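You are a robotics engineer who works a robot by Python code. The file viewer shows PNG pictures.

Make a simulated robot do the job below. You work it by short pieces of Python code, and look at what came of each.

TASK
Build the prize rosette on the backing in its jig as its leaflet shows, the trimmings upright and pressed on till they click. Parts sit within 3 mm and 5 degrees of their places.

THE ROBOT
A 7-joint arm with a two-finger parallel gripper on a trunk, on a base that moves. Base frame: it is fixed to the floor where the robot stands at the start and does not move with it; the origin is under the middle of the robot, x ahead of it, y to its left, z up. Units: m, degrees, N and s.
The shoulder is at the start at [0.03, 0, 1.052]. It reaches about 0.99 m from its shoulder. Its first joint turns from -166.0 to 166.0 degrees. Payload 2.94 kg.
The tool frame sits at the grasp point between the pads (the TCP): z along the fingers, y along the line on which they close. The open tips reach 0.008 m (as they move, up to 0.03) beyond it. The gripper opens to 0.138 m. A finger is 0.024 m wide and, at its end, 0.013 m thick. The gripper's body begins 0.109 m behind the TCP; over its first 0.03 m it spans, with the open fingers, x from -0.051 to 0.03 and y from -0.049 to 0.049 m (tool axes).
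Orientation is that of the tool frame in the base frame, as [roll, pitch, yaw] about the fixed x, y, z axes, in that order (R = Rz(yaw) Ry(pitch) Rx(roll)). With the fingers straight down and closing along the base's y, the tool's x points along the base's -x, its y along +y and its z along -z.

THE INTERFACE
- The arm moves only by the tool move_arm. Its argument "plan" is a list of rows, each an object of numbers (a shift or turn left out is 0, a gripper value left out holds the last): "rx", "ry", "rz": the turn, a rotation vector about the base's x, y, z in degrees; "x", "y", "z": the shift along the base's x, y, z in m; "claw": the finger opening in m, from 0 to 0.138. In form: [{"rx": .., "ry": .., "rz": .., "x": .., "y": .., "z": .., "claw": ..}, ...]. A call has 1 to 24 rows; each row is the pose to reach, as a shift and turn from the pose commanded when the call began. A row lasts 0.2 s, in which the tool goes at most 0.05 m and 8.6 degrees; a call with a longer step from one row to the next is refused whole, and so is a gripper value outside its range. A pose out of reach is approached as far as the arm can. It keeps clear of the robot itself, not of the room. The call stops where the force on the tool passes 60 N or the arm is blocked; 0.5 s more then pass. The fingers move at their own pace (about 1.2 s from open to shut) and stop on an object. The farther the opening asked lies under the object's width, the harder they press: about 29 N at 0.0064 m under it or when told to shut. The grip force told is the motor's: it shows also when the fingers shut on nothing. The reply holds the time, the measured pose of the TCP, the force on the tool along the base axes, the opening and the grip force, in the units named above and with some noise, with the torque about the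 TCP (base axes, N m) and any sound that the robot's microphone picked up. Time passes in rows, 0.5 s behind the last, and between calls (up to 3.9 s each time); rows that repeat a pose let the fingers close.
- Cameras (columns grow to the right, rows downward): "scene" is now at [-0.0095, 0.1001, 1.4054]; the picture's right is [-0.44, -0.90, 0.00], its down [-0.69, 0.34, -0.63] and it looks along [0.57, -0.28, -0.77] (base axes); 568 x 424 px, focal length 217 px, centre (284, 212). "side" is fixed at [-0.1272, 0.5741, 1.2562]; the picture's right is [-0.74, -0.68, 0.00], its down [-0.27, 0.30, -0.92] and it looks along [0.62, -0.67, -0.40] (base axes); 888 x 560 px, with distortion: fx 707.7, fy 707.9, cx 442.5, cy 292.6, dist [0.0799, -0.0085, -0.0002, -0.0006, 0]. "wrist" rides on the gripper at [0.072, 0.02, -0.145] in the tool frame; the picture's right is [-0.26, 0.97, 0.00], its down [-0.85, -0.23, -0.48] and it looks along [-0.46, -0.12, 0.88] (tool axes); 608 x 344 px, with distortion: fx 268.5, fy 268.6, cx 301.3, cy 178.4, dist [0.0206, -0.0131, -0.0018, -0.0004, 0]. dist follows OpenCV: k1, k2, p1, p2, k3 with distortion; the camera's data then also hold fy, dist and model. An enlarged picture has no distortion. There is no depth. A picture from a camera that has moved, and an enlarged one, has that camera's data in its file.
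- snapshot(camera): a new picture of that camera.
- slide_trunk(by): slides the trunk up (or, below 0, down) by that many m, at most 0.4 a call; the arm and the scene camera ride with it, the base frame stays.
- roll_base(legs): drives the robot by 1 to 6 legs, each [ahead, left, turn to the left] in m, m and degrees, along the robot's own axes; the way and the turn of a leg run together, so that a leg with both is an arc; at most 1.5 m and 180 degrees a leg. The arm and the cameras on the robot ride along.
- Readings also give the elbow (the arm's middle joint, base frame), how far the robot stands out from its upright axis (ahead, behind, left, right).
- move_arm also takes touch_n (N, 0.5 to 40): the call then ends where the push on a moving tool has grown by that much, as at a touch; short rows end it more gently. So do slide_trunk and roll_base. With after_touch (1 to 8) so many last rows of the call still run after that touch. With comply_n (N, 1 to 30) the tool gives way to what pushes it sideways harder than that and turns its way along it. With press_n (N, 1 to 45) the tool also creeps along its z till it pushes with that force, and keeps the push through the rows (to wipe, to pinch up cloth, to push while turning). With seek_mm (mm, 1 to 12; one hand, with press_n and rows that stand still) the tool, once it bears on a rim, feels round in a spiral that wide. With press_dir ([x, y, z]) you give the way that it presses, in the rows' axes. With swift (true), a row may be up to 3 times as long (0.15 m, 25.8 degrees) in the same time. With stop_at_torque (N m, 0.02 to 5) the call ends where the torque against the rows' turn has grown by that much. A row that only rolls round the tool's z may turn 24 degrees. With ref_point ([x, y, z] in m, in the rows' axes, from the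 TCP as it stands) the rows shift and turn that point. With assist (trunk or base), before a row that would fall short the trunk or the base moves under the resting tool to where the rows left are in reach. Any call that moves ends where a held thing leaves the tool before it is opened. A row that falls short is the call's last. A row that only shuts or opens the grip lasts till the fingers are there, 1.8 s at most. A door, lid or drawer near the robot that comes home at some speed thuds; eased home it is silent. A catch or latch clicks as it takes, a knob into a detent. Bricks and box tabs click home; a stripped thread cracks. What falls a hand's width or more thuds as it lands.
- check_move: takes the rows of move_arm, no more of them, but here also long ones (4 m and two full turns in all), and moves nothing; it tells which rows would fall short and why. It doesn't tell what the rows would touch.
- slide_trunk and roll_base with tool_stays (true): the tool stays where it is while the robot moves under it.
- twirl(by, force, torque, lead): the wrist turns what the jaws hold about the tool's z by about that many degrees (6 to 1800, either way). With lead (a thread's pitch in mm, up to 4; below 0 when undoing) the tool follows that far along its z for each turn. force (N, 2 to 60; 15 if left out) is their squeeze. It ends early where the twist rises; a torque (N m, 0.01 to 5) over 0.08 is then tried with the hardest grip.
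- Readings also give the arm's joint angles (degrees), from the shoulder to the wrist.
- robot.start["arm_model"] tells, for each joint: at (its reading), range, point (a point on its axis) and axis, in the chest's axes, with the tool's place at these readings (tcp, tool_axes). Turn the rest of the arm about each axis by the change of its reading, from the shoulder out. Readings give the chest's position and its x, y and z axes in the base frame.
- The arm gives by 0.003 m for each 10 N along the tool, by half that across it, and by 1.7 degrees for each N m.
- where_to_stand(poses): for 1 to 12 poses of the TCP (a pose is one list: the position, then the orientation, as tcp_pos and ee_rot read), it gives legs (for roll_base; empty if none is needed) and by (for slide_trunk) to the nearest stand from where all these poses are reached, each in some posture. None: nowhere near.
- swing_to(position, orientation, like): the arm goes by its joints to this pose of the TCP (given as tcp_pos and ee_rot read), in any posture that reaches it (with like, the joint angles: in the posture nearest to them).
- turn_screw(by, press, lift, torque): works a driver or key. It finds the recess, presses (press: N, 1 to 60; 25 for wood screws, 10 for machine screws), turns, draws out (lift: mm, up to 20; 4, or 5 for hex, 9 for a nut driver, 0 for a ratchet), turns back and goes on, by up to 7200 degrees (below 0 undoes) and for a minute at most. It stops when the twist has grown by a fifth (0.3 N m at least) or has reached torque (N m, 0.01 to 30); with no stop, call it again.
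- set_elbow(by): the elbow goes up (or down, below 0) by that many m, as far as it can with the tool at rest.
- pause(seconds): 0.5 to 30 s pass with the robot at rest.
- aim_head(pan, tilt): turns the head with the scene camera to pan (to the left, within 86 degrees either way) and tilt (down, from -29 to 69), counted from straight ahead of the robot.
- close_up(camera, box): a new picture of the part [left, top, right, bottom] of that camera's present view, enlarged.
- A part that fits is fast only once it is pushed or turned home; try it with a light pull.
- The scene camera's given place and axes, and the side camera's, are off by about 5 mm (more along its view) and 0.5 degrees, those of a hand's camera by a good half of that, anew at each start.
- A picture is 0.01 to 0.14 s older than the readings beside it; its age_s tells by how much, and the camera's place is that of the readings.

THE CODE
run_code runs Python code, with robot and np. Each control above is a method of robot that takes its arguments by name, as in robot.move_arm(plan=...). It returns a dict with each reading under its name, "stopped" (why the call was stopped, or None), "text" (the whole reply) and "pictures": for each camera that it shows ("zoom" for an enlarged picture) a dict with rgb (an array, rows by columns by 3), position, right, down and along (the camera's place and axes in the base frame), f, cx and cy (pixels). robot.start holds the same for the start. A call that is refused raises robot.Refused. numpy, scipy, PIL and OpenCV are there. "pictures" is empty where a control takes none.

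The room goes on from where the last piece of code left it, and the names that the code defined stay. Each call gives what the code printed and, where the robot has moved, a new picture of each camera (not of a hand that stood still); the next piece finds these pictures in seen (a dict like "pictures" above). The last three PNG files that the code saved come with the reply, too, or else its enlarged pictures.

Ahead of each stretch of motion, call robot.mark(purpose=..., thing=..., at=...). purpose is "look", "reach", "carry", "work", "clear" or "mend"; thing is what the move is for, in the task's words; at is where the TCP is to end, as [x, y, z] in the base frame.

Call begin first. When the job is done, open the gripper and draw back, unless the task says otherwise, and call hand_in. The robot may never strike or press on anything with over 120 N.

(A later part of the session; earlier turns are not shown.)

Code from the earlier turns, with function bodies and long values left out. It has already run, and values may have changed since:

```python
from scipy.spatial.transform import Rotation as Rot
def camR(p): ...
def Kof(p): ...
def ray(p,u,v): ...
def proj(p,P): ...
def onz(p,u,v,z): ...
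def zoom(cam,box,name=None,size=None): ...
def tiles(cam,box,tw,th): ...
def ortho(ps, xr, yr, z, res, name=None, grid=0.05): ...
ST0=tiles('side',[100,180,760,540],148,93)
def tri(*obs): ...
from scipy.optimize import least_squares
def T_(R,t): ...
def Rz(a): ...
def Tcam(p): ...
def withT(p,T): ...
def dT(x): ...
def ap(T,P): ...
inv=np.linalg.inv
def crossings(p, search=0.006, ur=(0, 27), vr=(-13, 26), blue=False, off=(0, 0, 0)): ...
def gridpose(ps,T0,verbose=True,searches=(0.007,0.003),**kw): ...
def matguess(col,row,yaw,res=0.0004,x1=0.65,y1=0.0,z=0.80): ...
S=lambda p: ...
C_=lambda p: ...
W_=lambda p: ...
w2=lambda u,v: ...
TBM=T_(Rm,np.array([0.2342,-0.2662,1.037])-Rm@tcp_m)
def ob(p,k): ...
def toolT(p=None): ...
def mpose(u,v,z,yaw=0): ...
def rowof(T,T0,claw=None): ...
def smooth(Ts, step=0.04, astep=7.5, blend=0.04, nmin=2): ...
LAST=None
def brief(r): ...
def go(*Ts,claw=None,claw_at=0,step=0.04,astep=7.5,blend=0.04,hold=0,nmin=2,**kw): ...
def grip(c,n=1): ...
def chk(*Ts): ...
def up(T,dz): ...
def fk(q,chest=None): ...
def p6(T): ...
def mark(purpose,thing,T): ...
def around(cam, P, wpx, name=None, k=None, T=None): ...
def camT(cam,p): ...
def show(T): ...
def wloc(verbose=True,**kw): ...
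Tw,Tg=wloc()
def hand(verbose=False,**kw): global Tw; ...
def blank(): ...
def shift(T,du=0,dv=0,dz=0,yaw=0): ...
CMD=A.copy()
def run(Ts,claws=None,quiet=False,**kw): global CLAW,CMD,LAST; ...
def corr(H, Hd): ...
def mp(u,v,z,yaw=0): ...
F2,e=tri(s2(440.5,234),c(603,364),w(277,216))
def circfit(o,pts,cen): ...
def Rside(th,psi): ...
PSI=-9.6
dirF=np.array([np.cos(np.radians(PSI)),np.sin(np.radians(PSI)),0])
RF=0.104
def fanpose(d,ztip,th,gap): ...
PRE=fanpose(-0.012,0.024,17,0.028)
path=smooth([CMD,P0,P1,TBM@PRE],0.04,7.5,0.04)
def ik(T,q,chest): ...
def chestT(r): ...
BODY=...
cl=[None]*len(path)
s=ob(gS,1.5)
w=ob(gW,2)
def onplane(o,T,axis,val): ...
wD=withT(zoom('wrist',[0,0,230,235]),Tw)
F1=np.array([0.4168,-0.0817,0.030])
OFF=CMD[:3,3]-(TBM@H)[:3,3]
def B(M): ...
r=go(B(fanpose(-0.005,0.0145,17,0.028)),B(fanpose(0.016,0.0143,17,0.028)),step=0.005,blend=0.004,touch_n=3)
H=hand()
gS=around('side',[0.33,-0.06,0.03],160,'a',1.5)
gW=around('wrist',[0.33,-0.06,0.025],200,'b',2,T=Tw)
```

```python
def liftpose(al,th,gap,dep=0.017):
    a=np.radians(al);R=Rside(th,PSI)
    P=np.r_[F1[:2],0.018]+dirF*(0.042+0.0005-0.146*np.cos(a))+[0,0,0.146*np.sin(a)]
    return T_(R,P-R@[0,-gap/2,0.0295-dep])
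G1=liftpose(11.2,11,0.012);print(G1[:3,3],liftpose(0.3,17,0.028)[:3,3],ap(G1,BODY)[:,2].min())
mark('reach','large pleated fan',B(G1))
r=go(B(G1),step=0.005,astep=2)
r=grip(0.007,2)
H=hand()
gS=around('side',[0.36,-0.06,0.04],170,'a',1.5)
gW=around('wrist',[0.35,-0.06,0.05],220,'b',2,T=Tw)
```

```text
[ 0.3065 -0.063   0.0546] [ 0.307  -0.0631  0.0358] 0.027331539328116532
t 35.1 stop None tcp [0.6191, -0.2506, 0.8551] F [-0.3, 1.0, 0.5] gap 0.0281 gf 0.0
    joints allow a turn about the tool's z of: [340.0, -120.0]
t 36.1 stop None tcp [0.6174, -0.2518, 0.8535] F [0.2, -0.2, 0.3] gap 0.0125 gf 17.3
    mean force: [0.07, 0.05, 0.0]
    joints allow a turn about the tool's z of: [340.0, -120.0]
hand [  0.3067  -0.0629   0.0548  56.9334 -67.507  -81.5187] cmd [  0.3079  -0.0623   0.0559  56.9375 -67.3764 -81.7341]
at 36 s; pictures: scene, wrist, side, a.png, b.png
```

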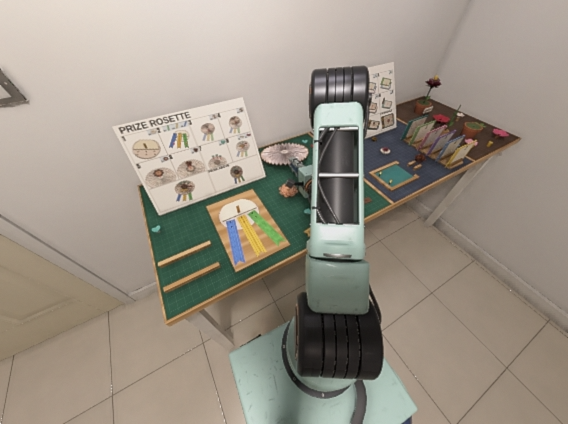

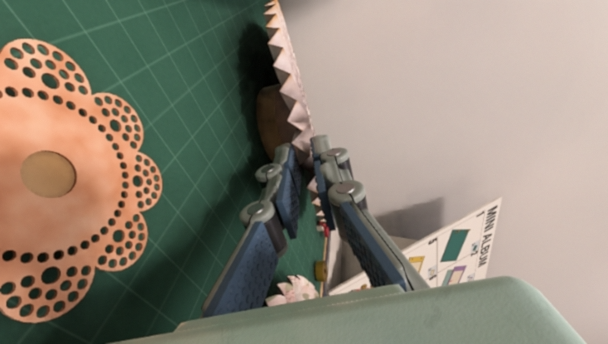

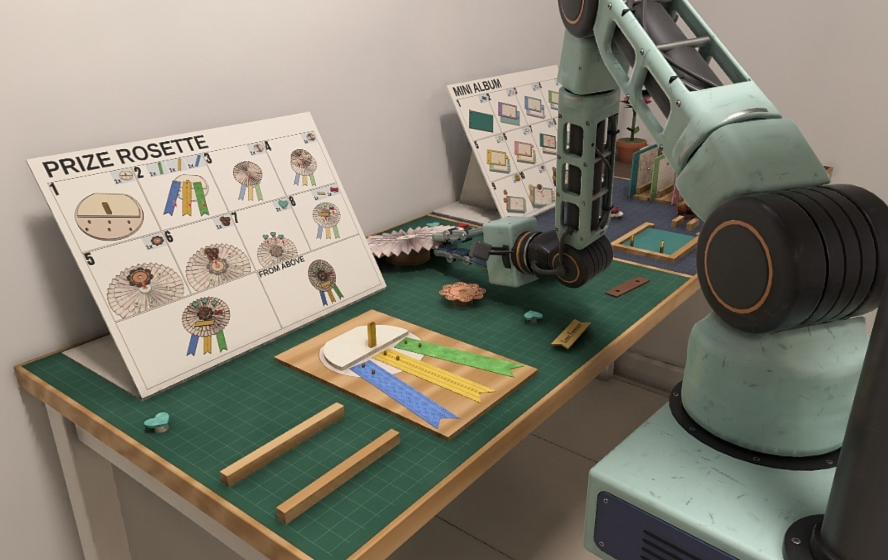

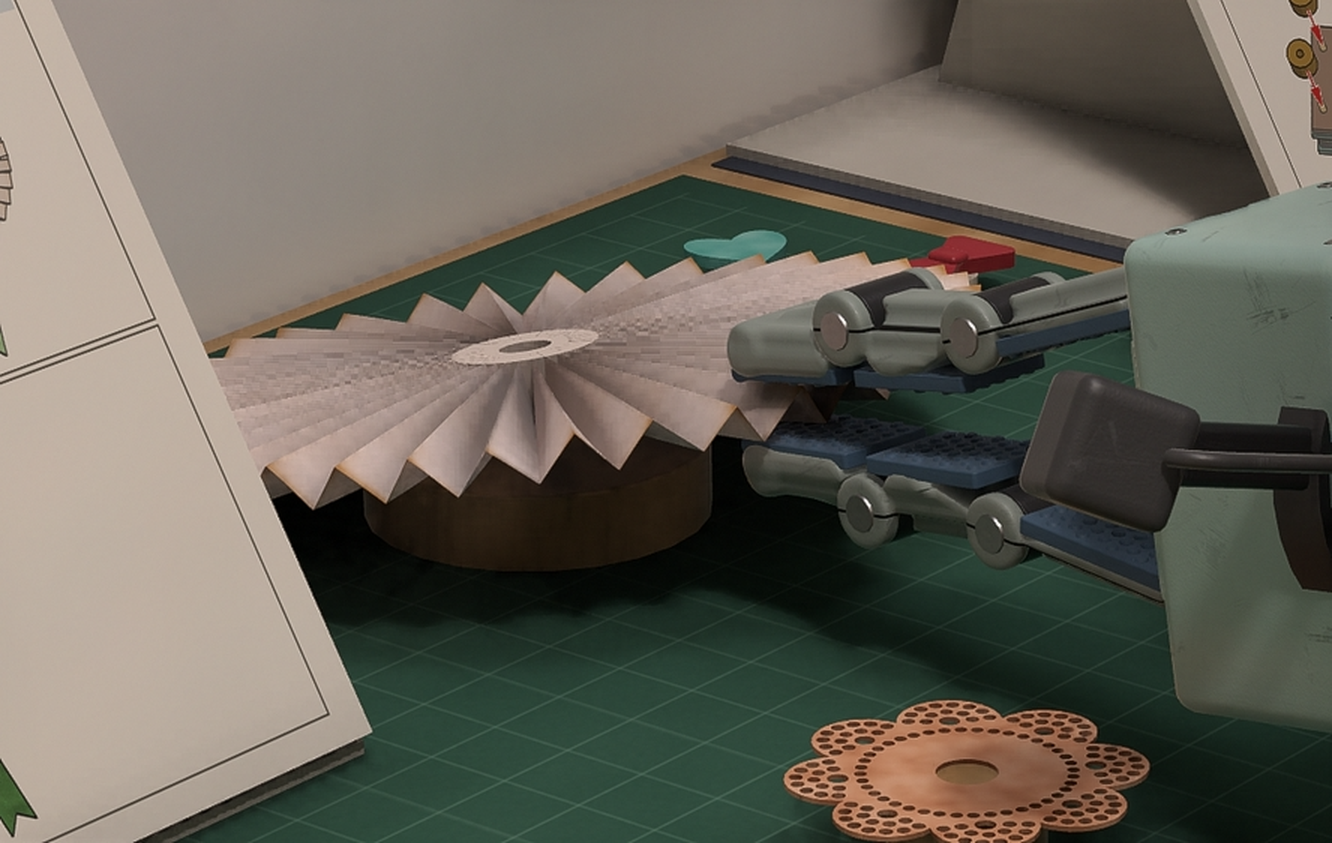

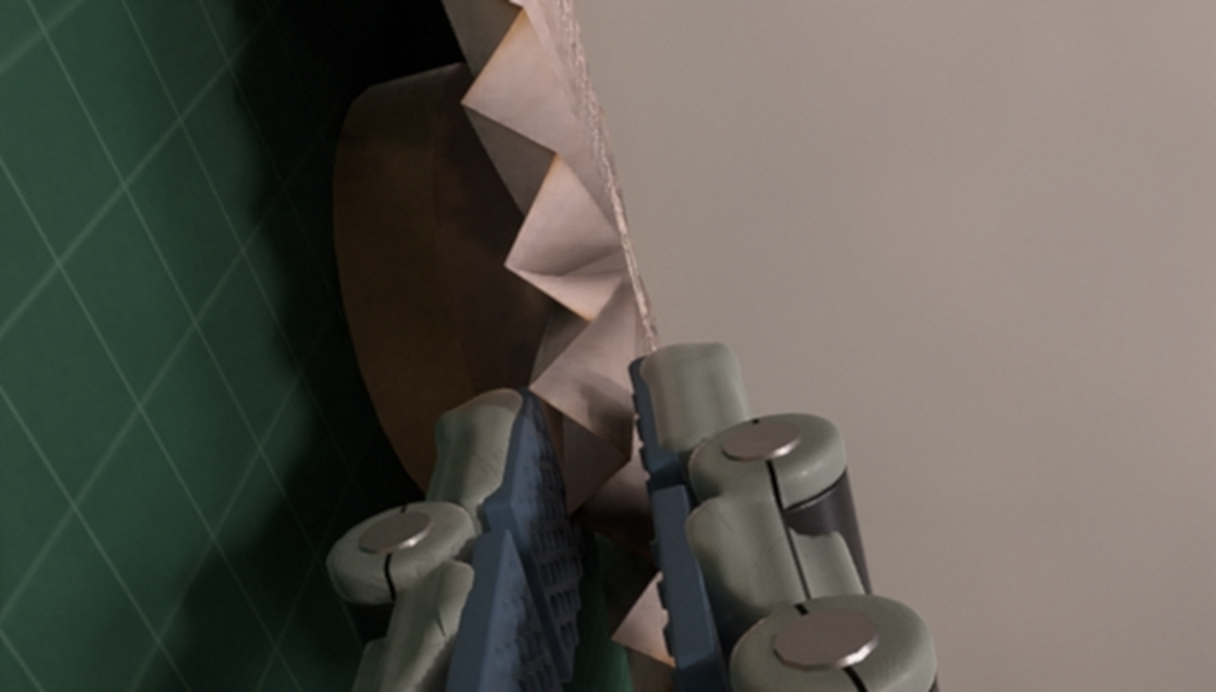

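```python
HUB=onplane(ob(gS,1.5)(525,346),H,1,0.0062);print('hub in tool',HUB)
POST=np.array([0.2171,0.2182])
def placepose(zhubtop,th,psi):
    R=Rside(th,psi);return T_(R,np.r_[POST,zhubtop]-R@HUB)
PL=placepose(0.066,3,9.35)
ch=chestT(LAST);ch[0,3]-=0.20
print(ik(B(placepose(0.042,4,9.35)),LAST['joint angles'],ch))
mark('carry','large pleated fan',B(placepose(0.042,4,9.35)))
L1=T_(Rside(9,PSI),H[:3,3]+[0,0,0.02]);L2=T_(Rside(3,PSI),[0.285,-0.063,0.092])
r=go(B(L1),B(L2),step=0.012,astep=3,blend=0.01)
H=hand()
gS=around('side',[0.36,-0.06,0.07],190,'a',1.3)
print('hub px',proj(gS,ap(H,HUB))*1.3)
```

```text
hub in tool [0.0018 0.0062 0.1133]
(array([ 14.7686,  58.0967,   2.3333, 129.1059, 153.4646,  91.5301, -94.9877]), np.float64(0.0022881604206612303))
t 37.8 stop None tcp [0.5957, -0.254, 0.8908] F [0.1, 0.4, -1.0] gap 0.0125 gf 17.5
    joints allow a turn about the tool's z of: [360.0, -110.0]
hand [  0.2849  -0.0627   0.0919  62.3228 -74.079  -77.9034] cmd [  0.2864  -0.0622   0.0932  62.4328 -73.8792 -77.8524]
hub px [518.2783 245.3291]
at 38 s; pictures: scene, wrist, side, a.png
```

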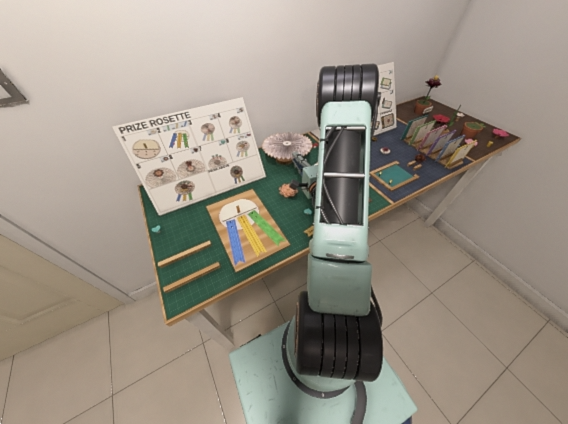

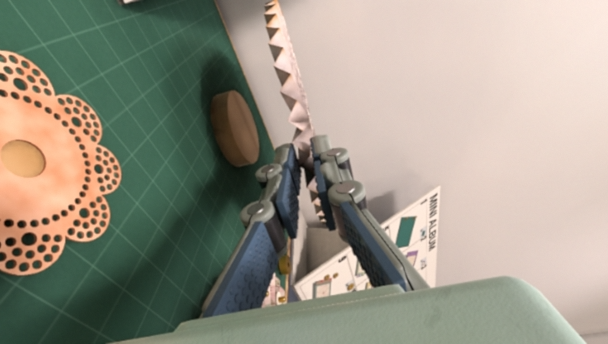

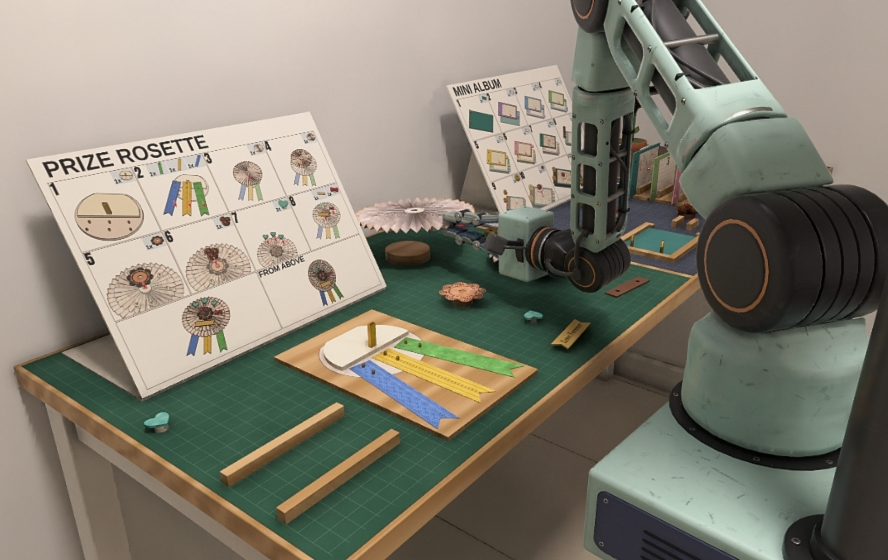

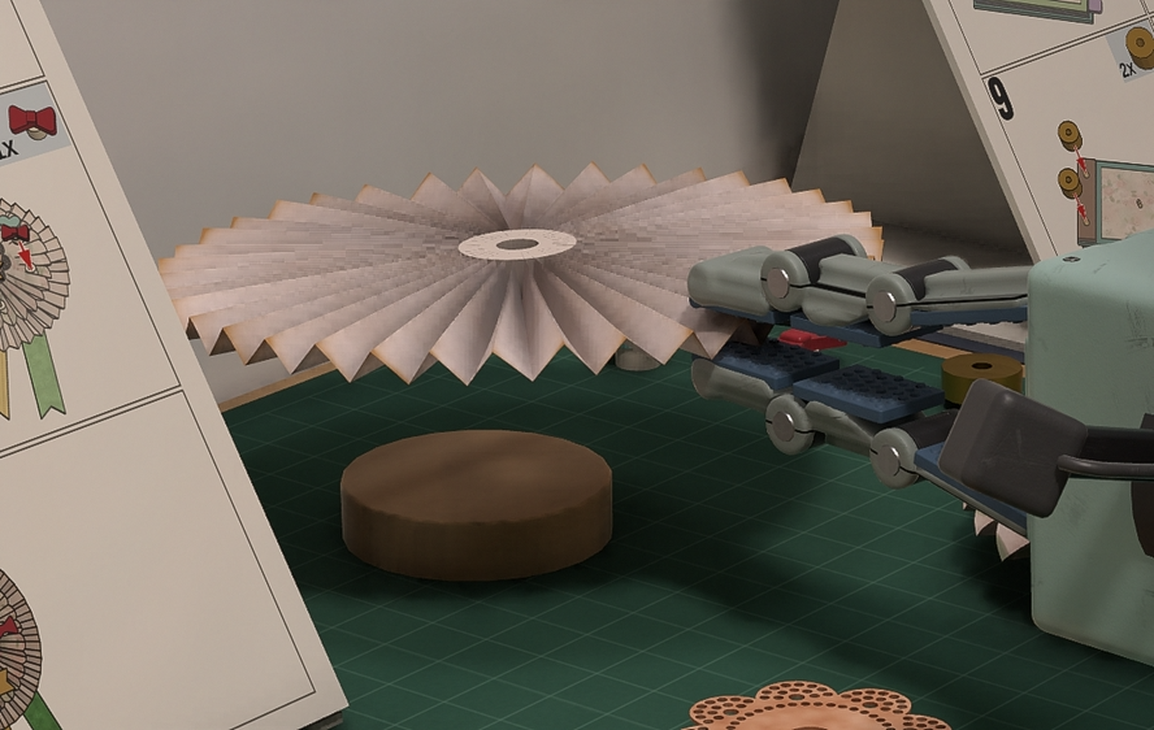

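```python
def cloc(box=(130,120,400,330),verbose=True,**kw):
    ps=tiles('scene',box,120,90);T,D=gridpose(ps,camT('scene',ps[0]),verbose=verbose,searches=(0.006,0.003),**kw);return T
Tc=cloc()
gC=around('scene',ap(H,HUB),64,'b',2,T=Tc)
gW=around('wrist',ap(H,HUB),260,'c',2,T=Tw)
```

```text
n 293 med res mm 0.067 d [-0.   -0.01  0.  ] [ 0.1 -0.   0. ]
n 289 med res mm 0.069 d [ 0. -0. -0.] [0. 0. 0.]
at 38 s; pictures: b.png, c.png
```

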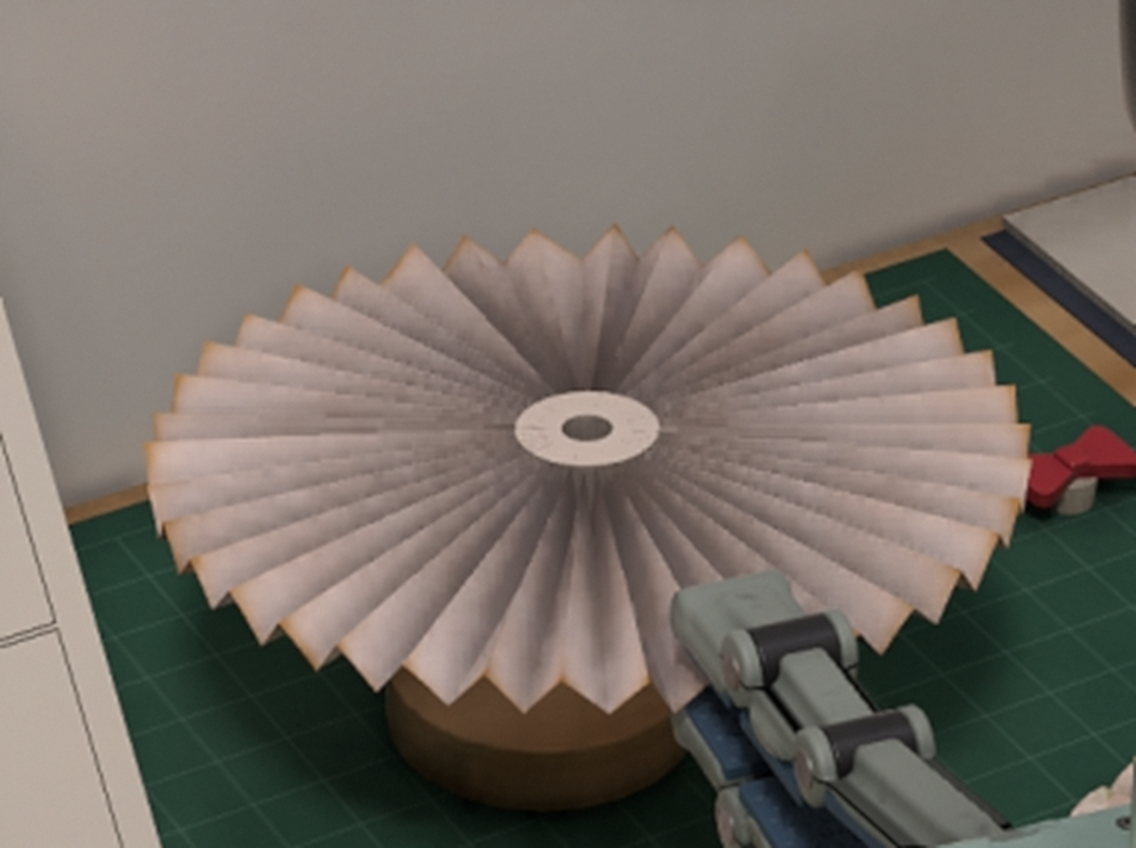

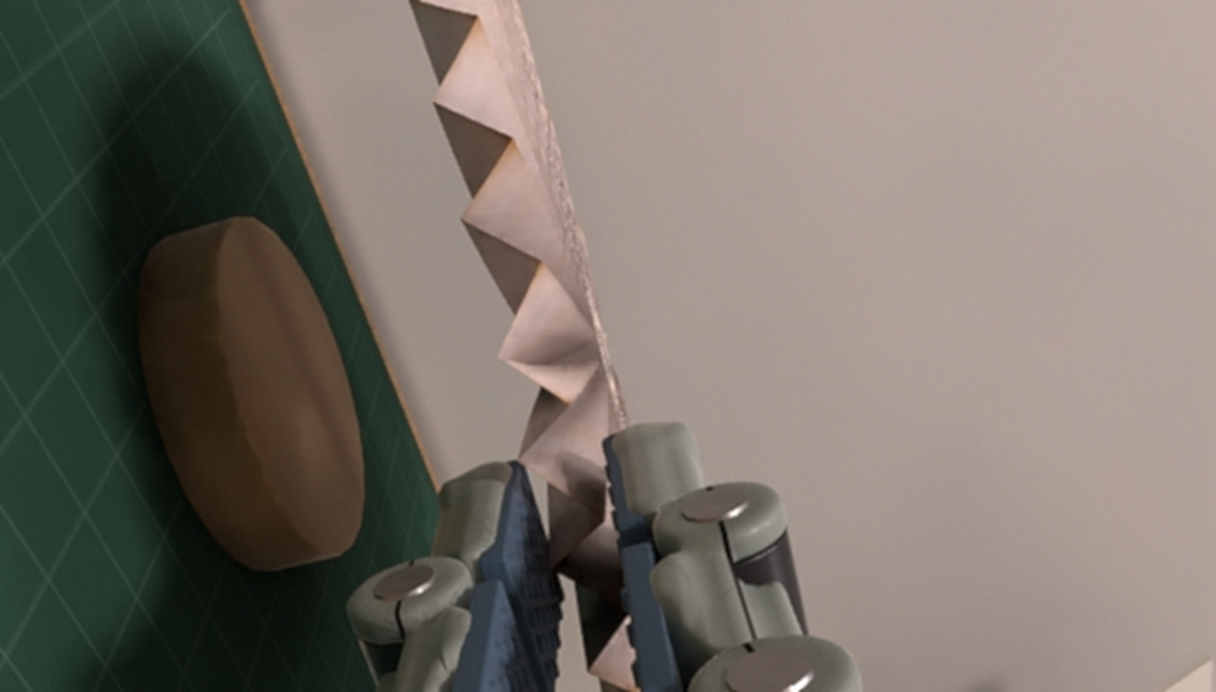

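```python
s=ob(gS,1.3);c=ob(gC,2);w=ob(gW,2)
X,e=tri(s(517,244),c(587,428));print(X,e,ap(inv(H),X))
rid=[s(*p) for p in[(234,217),(275,200),(314,193),(364,184),(429,172),(476,168),(534,164),(594,162),(643,164),(700,168),(743,171),(787,179),(822,189),(853,200),(871,212),(313,341),(370,351),(433,353),(493,352),(563,345),(621,338),(685,327)]]
rid+=[c(*p) for p in[(158,414),(177,375),(205,342),(246,315),(297,284),(347,267),(414,244),(466,236),(535,229),(615,224),(673,226),(743,237),(807,250),(861,271),(917,295),(955,318),(991,351),(1015,386),(1030,424),(404,662),(485,673),(564,676),(341,647),(280,620)]]
rid+=[w(*p) for p in[(477,17),(512,137),(541,263),(570,402)]]
def f(x):
    n=np.array([x[3],1,x[4]]);n/=np.linalg.norm(n);a=np.cross(n,[0,0,1]);a/=np.linalg.norm(a);b=np.cross(n,a);t=np.linspace(0,2*np.pi,7200)
    ring=ap(H,x[:3]-0.001*n+x[5]*(np.outer(np.cos(t),a)+np.outer(np.sin(t),b)));out=[]
    for o in rid:
        o0,d=ray(*o);k=np.linalg.norm(np.cross(ring-o0,d),axis=1).argmin();m=np.cross(ring[k]-ring[k-2],d);out.append((ring[k]-o0)@m/np.linalg.norm(m))
    for o in(s(517,244),c(587,428)):
        o0,d=ray(*o);out+=list(3*np.cross(ap(H,x[:3])-o0,d))
    return np.array(out)*1000
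rr=least_squares(f,np.r_[ap(inv(H),X),0,0,0.104],diff_step=None,x_scale=[.001,.001,.001,.01,.01,.001]);print(rr.x,np.degrees(rr.x[3:5]),np.std(rr.fun))
```

```text
[ 0.4006 -0.0838  0.0911] [0.1, 0.1] [-0.0012  0.0052  0.1174]
[-0.0014  0.0047  0.1178  0.0024  0.0138  0.1038] [0.1387 0.7897] 0.4651372494165176
at 38 s; pictures: none, as the robot has not moved
```

```python
HUB=np.array([-0.0013,0.005,0.1176])
def roll(legs,**kw):
    global CMD,LAST
    a=chestT(LAST);r=robot.roll_base(legs=legs,**kw);LAST=r;brief(r);print(r['robot x, y, heading'],r['chest position'],r['chest axes'])
    b=chestT(r);b[:3,:3]=Rot.from_matrix(b[:3,:3]).as_matrix();a[:3,:3]=Rot.from_matrix(a[:3,:3]).as_matrix()
    CMD=b@inv(a)@CMD;print('cmd',p6(CMD),'meas',r['tcp_pos'],r['ee_rot']);return r
r=roll([[-0.20,0,0]])
H=hand(True)
OFF=CMD[:3,3]-(TBM@H)[:3,3];print(OFF)
PL=placepose(0.065,2,9.35)
path=smooth([CMD,B(up(PL,0.022)),B(PL)],0.03,5,0.02)
chk(*path)
print([ap(inv(TBM)@T,HUB).round(3) for T in path[::3]])
```

```text
t 39.5 stop None tcp [0.3991, -0.2533, 0.8931] F [0.5, -1.0, -0.5] gap 0.0125 gf 17.4
[-0.202, -0.0021, 0.1] [-0.1984, 0.0001, 1.0517] [[1.0, 0.0, 0.0], [0.0, 1.0, 0.0], [0.0, 0.0, 1.0]]
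cmd [0.3991061778458951, -0.25332229874851936, 0.8909143375404674, 92.99429905029133, -0.0005720453353945646, 84.27000002845938] meas [0.3991, -0.2533, 0.8931] [92.9, 0.1, 84.1]
n 113 med res mm 0.084 d [ 0.05 -0.    0.02] [-0.4  0.2 -1.6]
n 114 med res mm 0.084 d [ 0.  0. -0.] [-0.  0.  0.]
hand [  0.0878  -0.0494   0.0919  62.3755 -74.063  -77.804 ] cmd [  0.0882  -0.0485   0.0922  62.4371 -73.8836 -77.8499]
[0.0003 0.0009 0.0003]
every row is in reach
[array([ 0.205, -0.056,  0.091]), array([0.211, 0.04 , 0.09 ]), array([0.215, 0.142, 0.088]), array([0.217, 0.219, 0.075])]
at 40 s; pictures: scene, wrist, side, 309_zoom.png, 310_zoom.png, 311_zoom.png
```

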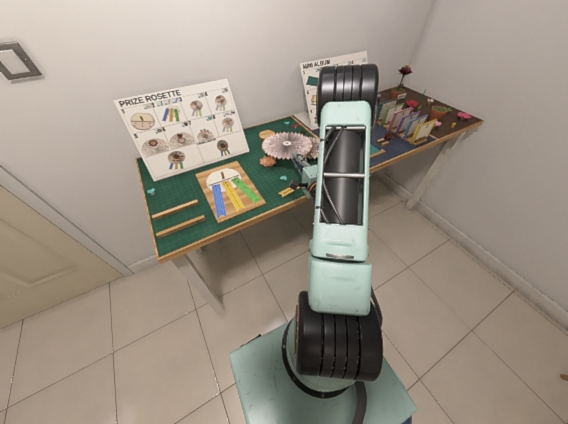

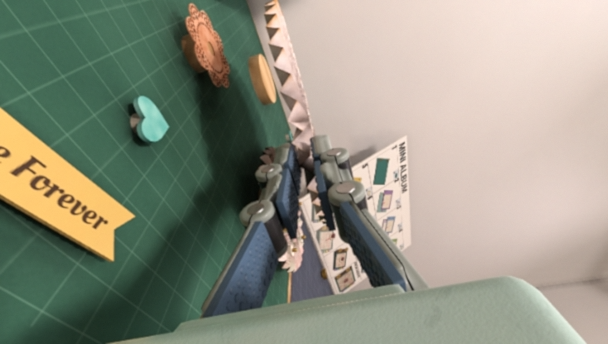

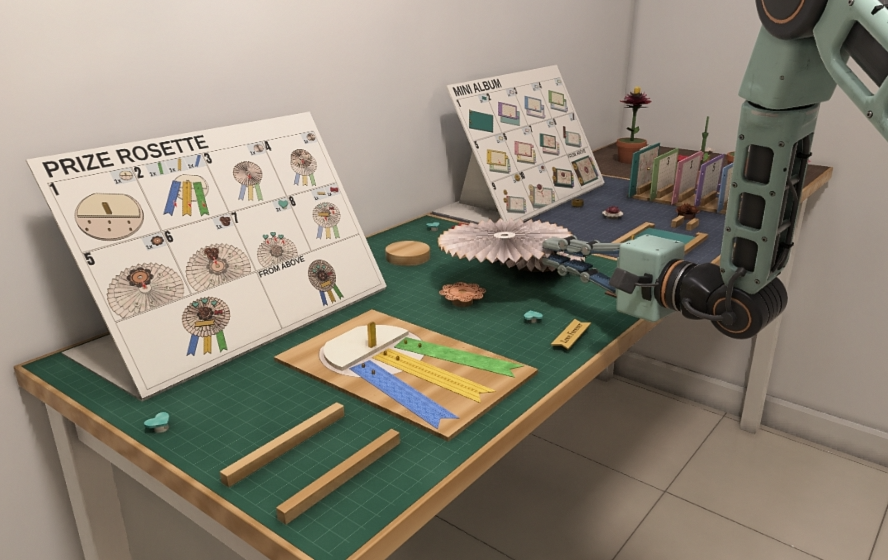

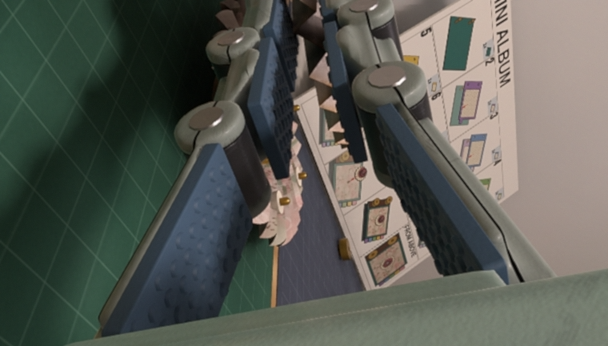

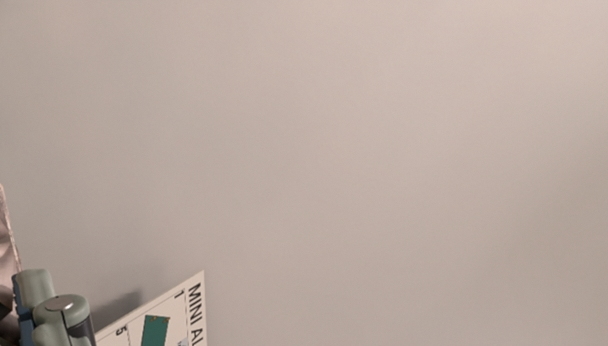

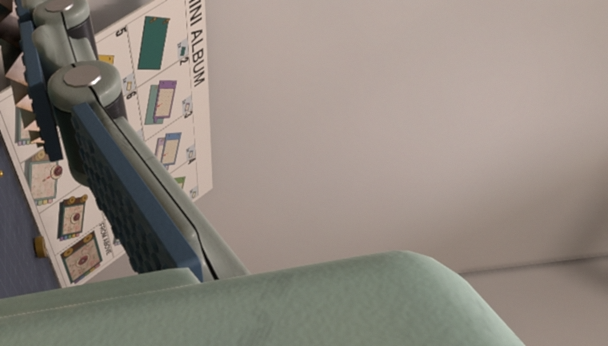

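```python
wHeart=around('wrist',[0.09,0.01,0.008],100,T=Tw)
r=run(path)
print(r['joint angles'])
H=hand(True);print('hub',ap(H,HUB),'body',ap(H,BODY)[[0,4]])
gS=around('side',[0.17,0.21,0.04],230,'a',1.5)
gW=around('wrist',[0.217,0.218,0.04],200,'b',2,T=Tw)
print('hub px',proj(gS,ap(H,HUB))*1.5)
```

```text
t 42.2 stop None tcp [0.3957, -0.0028, 0.8636] F [-1.0, -0.4, -1.4] gap 0.0125 gf 17.3
    joints allow a turn about the tool's z of: [360.0, -90.0]
[14.9, 56.4, 2.4, 131.2, 153.2, 94.2, -95.4]
n 3 med res mm 0.003 d [ 0.3  -0.16 -0.08] [0.6 2.4 0.3]
n 4 med res mm 0.002 d [ 0.04 -0.01 -0.01] [0.  0.3 0.3]
hand [  0.1011   0.1995   0.0632  72.052  -60.9403 -62.6817] cmd [  0.1011   0.2012   0.0644  71.8728 -61.0065 -63.1741]
hub [0.2173 0.2181 0.0644] body [[ 0.0008  0.1304  0.0178]
 [-0.0129  0.2102  0.0176]]
hub px [475.3416 275.5495]
at 42 s; pictures: scene, wrist, side, a.png, b.png
```

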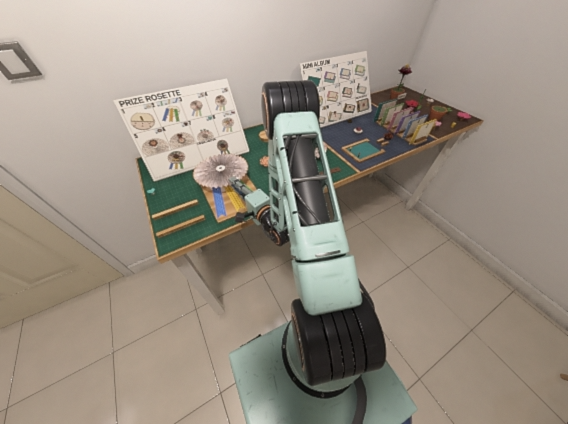

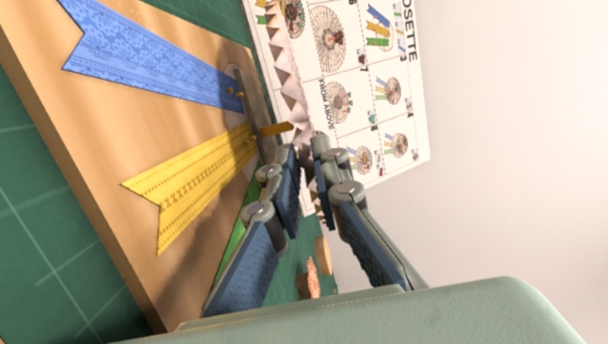

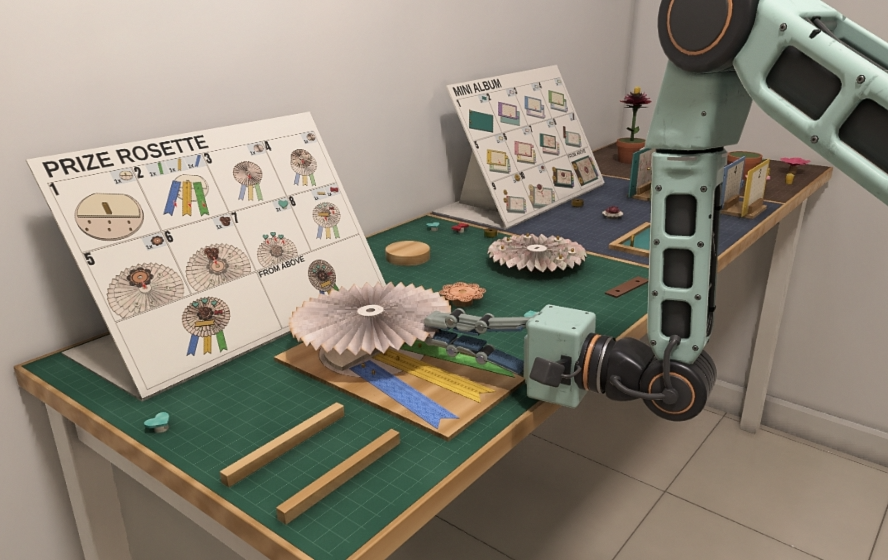

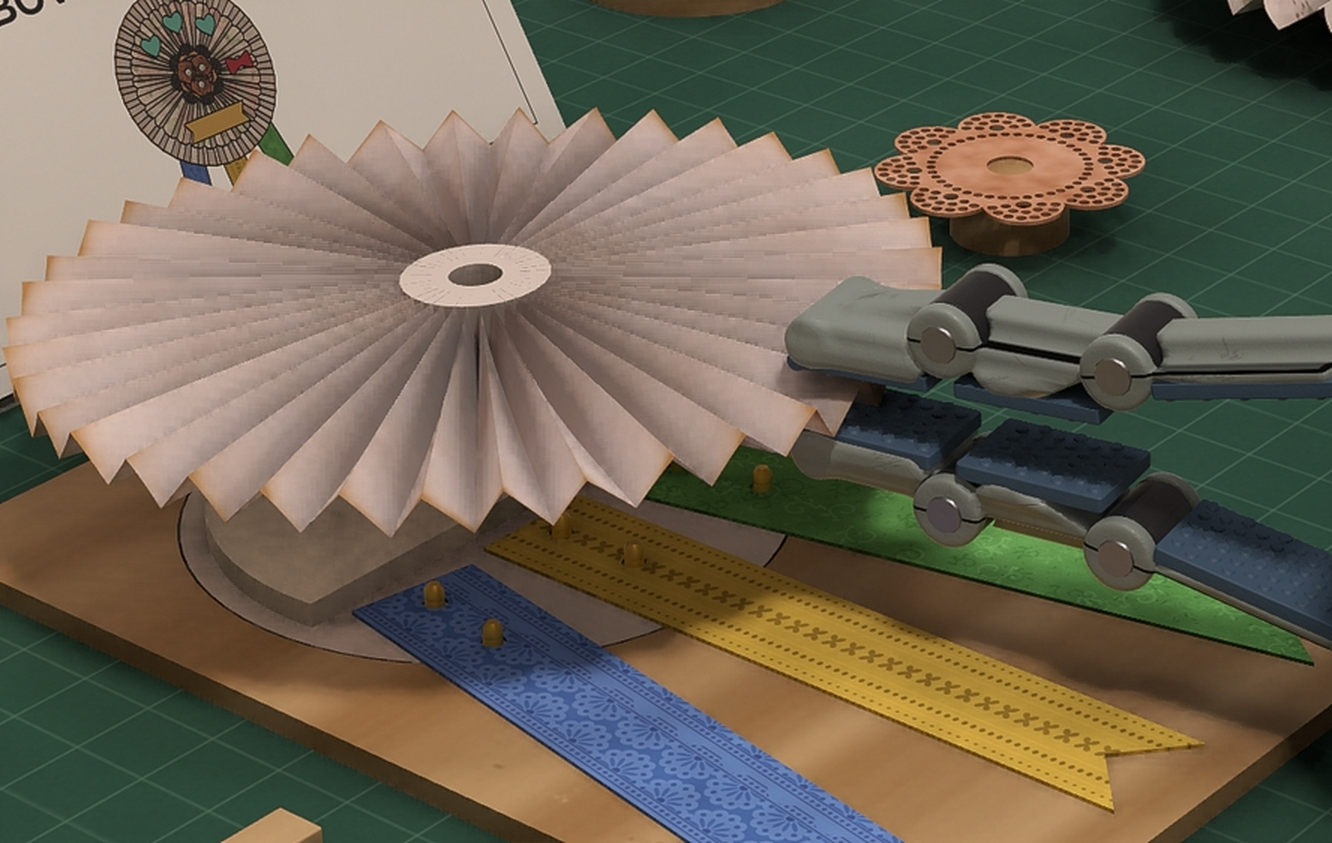

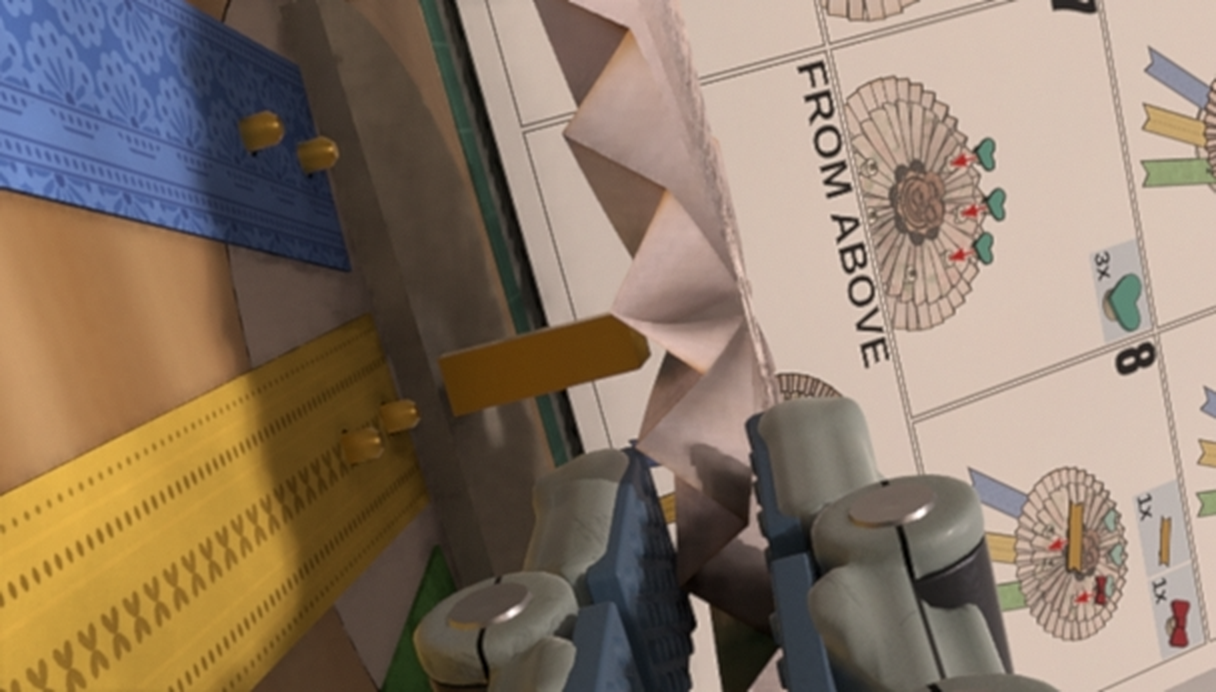

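```python
Tc=cloc((140,125,330,265))
gC=around('scene',ap(H,HUB),50,'b',2,T=Tc)
print(proj(gC,ap(H,HUB))*2,proj(gW,[0.2171,0.2182,0.047])*2,proj(gW,[0.2145,0.2132,0.012])*2)
```

```text
n 240 med res mm 0.059 d [-0.01 -0.    0.  ] [ 0.1 -0.1  0.1]
n 239 med res mm 0.059 d [-0. -0. -0.] [ 0. -0. -0.]
[582.5261 437.3226] [645.6152 331.8446] [454.5844 412.9812]
at 42 s; pictures: b.png
```

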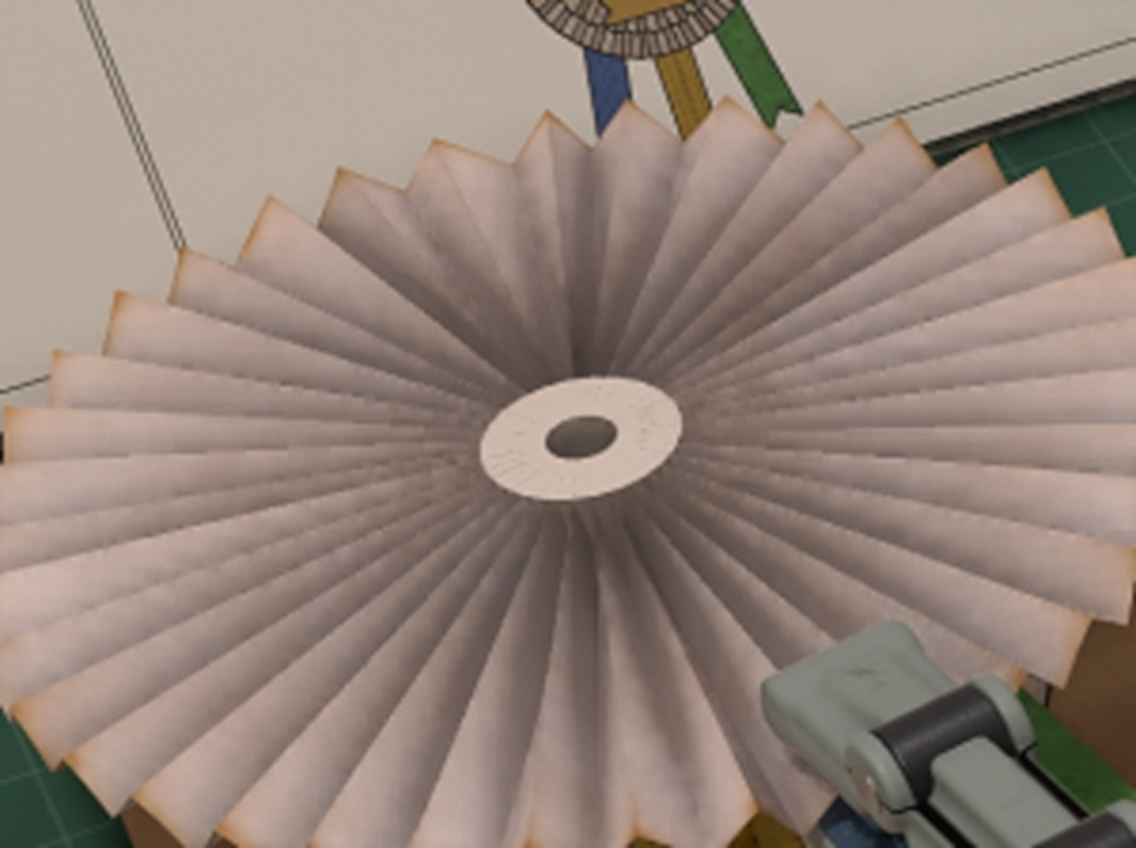

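```python
def hubmove(T,du,dv,dz,dth):
    h=ap(T,HUB)+TBM[:3,:3]@[du,dv,dz];R=T[:3,:3]@Rot.from_euler('x',dth,degrees=True).as_matrix();return T_(R,h-R@HUB)
A1=hubmove(CMD,0.0001,0,-0.012,0.3);A2=hubmove(CMD,0.0003,0,-0.0225,2.0)
print((inv(TBM)@A2)[:3,2],ap(inv(TBM)@A2,BODY)[:,2].min())
r=go(A1,A2,step=0.003,astep=1,blend=0.002,touch_n=2)
gS=around('side',[0.17,0.21,0.03],230,'a',1.5)
gW=around('wrist',[0.217,0.218,0.04],200,'b',1.5)
```

```text
[ 0.9843  0.1621 -0.0698] 0.004708872163951258
t 44.0 stop None tcp [0.3942, -0.0035, 0.8456] F [0.7, 0.8, 0.1] gap 0.0125 gf 17.4
    joints allow a turn about the tool's z of: [360.0, -90.0]
at 44 s; pictures: scene, wrist, side, a.png, b.png
```

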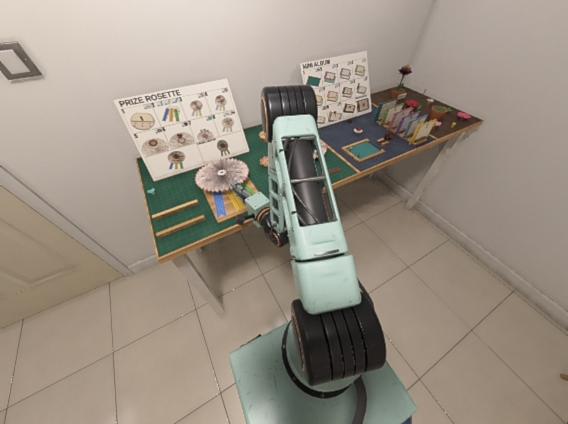

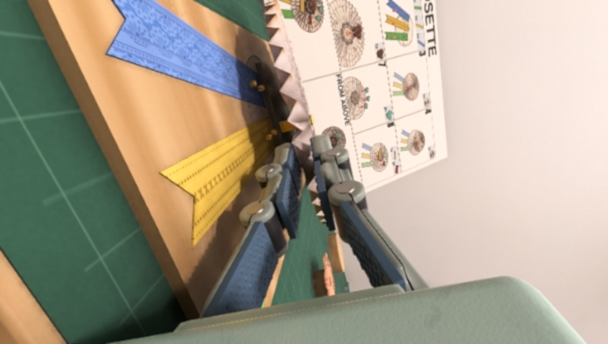

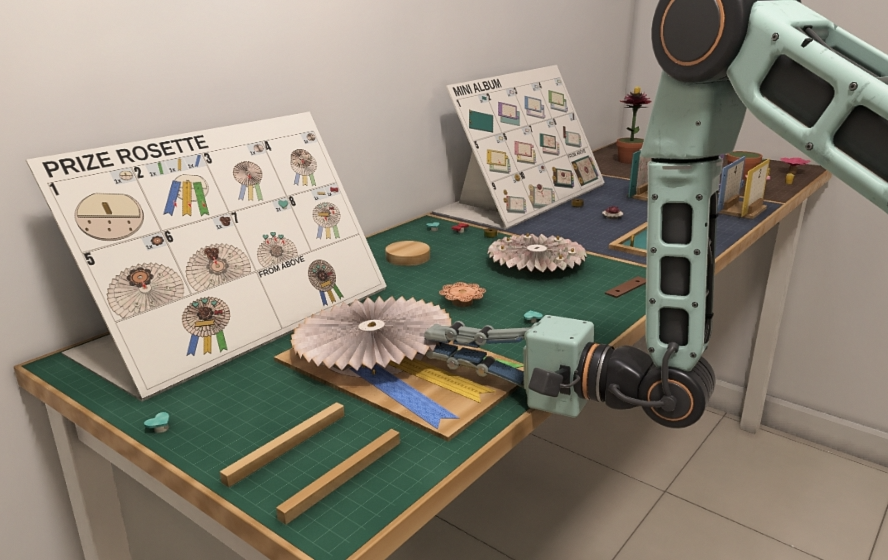

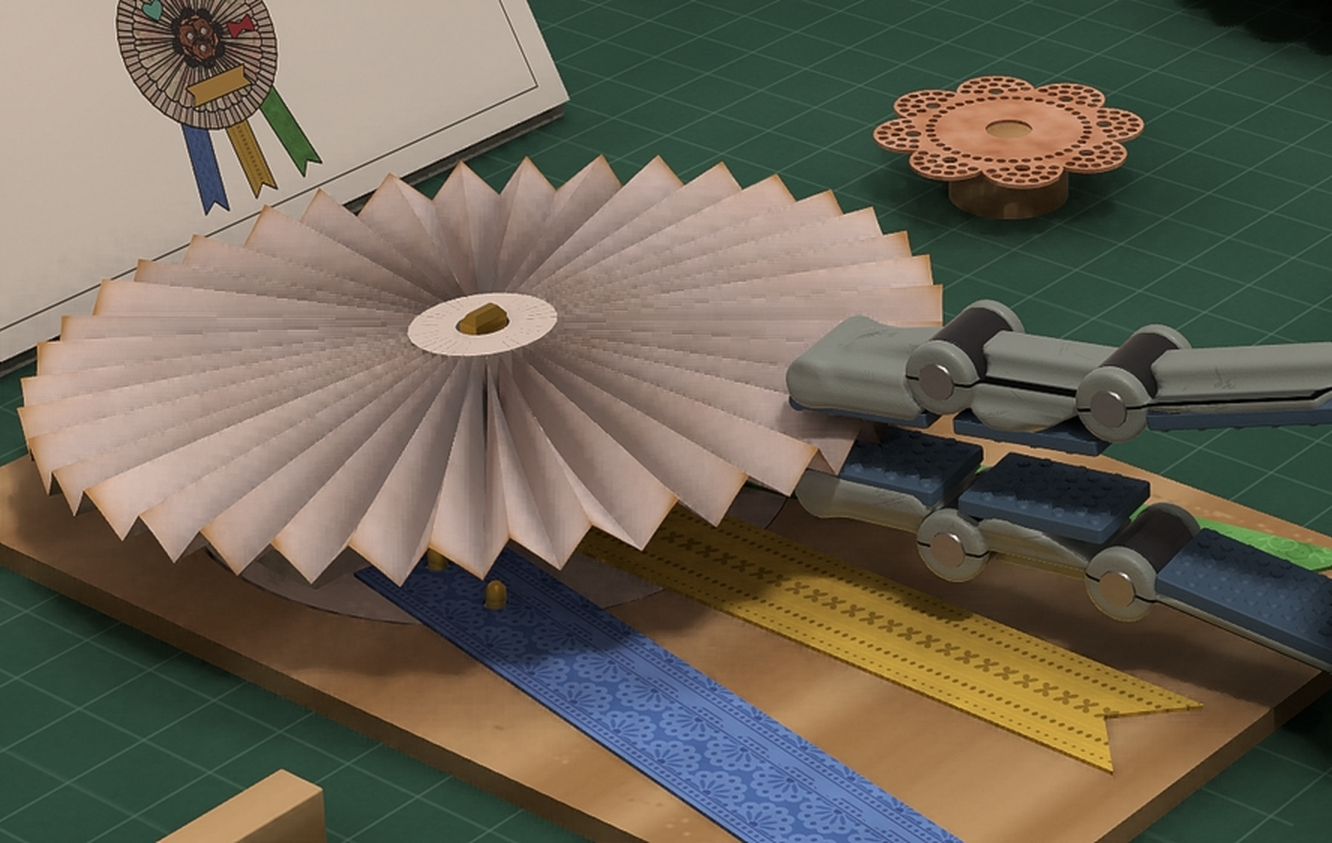

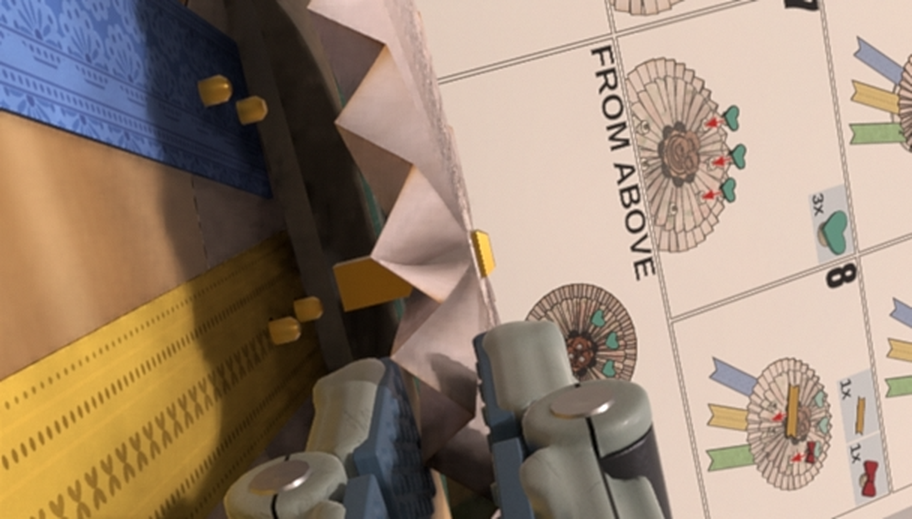

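```python
T=CMD.copy();T[:3,3]-=0.028*CMD[:3,2]
mark('clear','large pleated fan',T)
r=grip(0.021)
r=go(T,step=0.007)
gS=around('side',[0.19,0.21,0.02],230,'a',1.5)
gW=around('wrist',[0.217,0.218,0.03],260,'b',1.5)
sF2b=around('side',F2,112,'c',1.6)
```

```text
t 44.6 stop None tcp [0.3942, -0.0034, 0.8458] F [-0.4, -0.7, 0.6] gap 0.0207 gf 0.0
    mean force: [0.01, -0.34, -0.1]
    joints allow a turn about the tool's z of: [360.0, -90.0]
t 46.3 stop None tcp [0.3675, -0.0097, 0.8485] F [-0.6, 0.3, 0.3] gap 0.0207 gf 0.1
    joints allow a turn about the tool's z of: [360.0, -90.0]
at 46 s; pictures: scene, wrist, side, a.png, b.png, c.png
```

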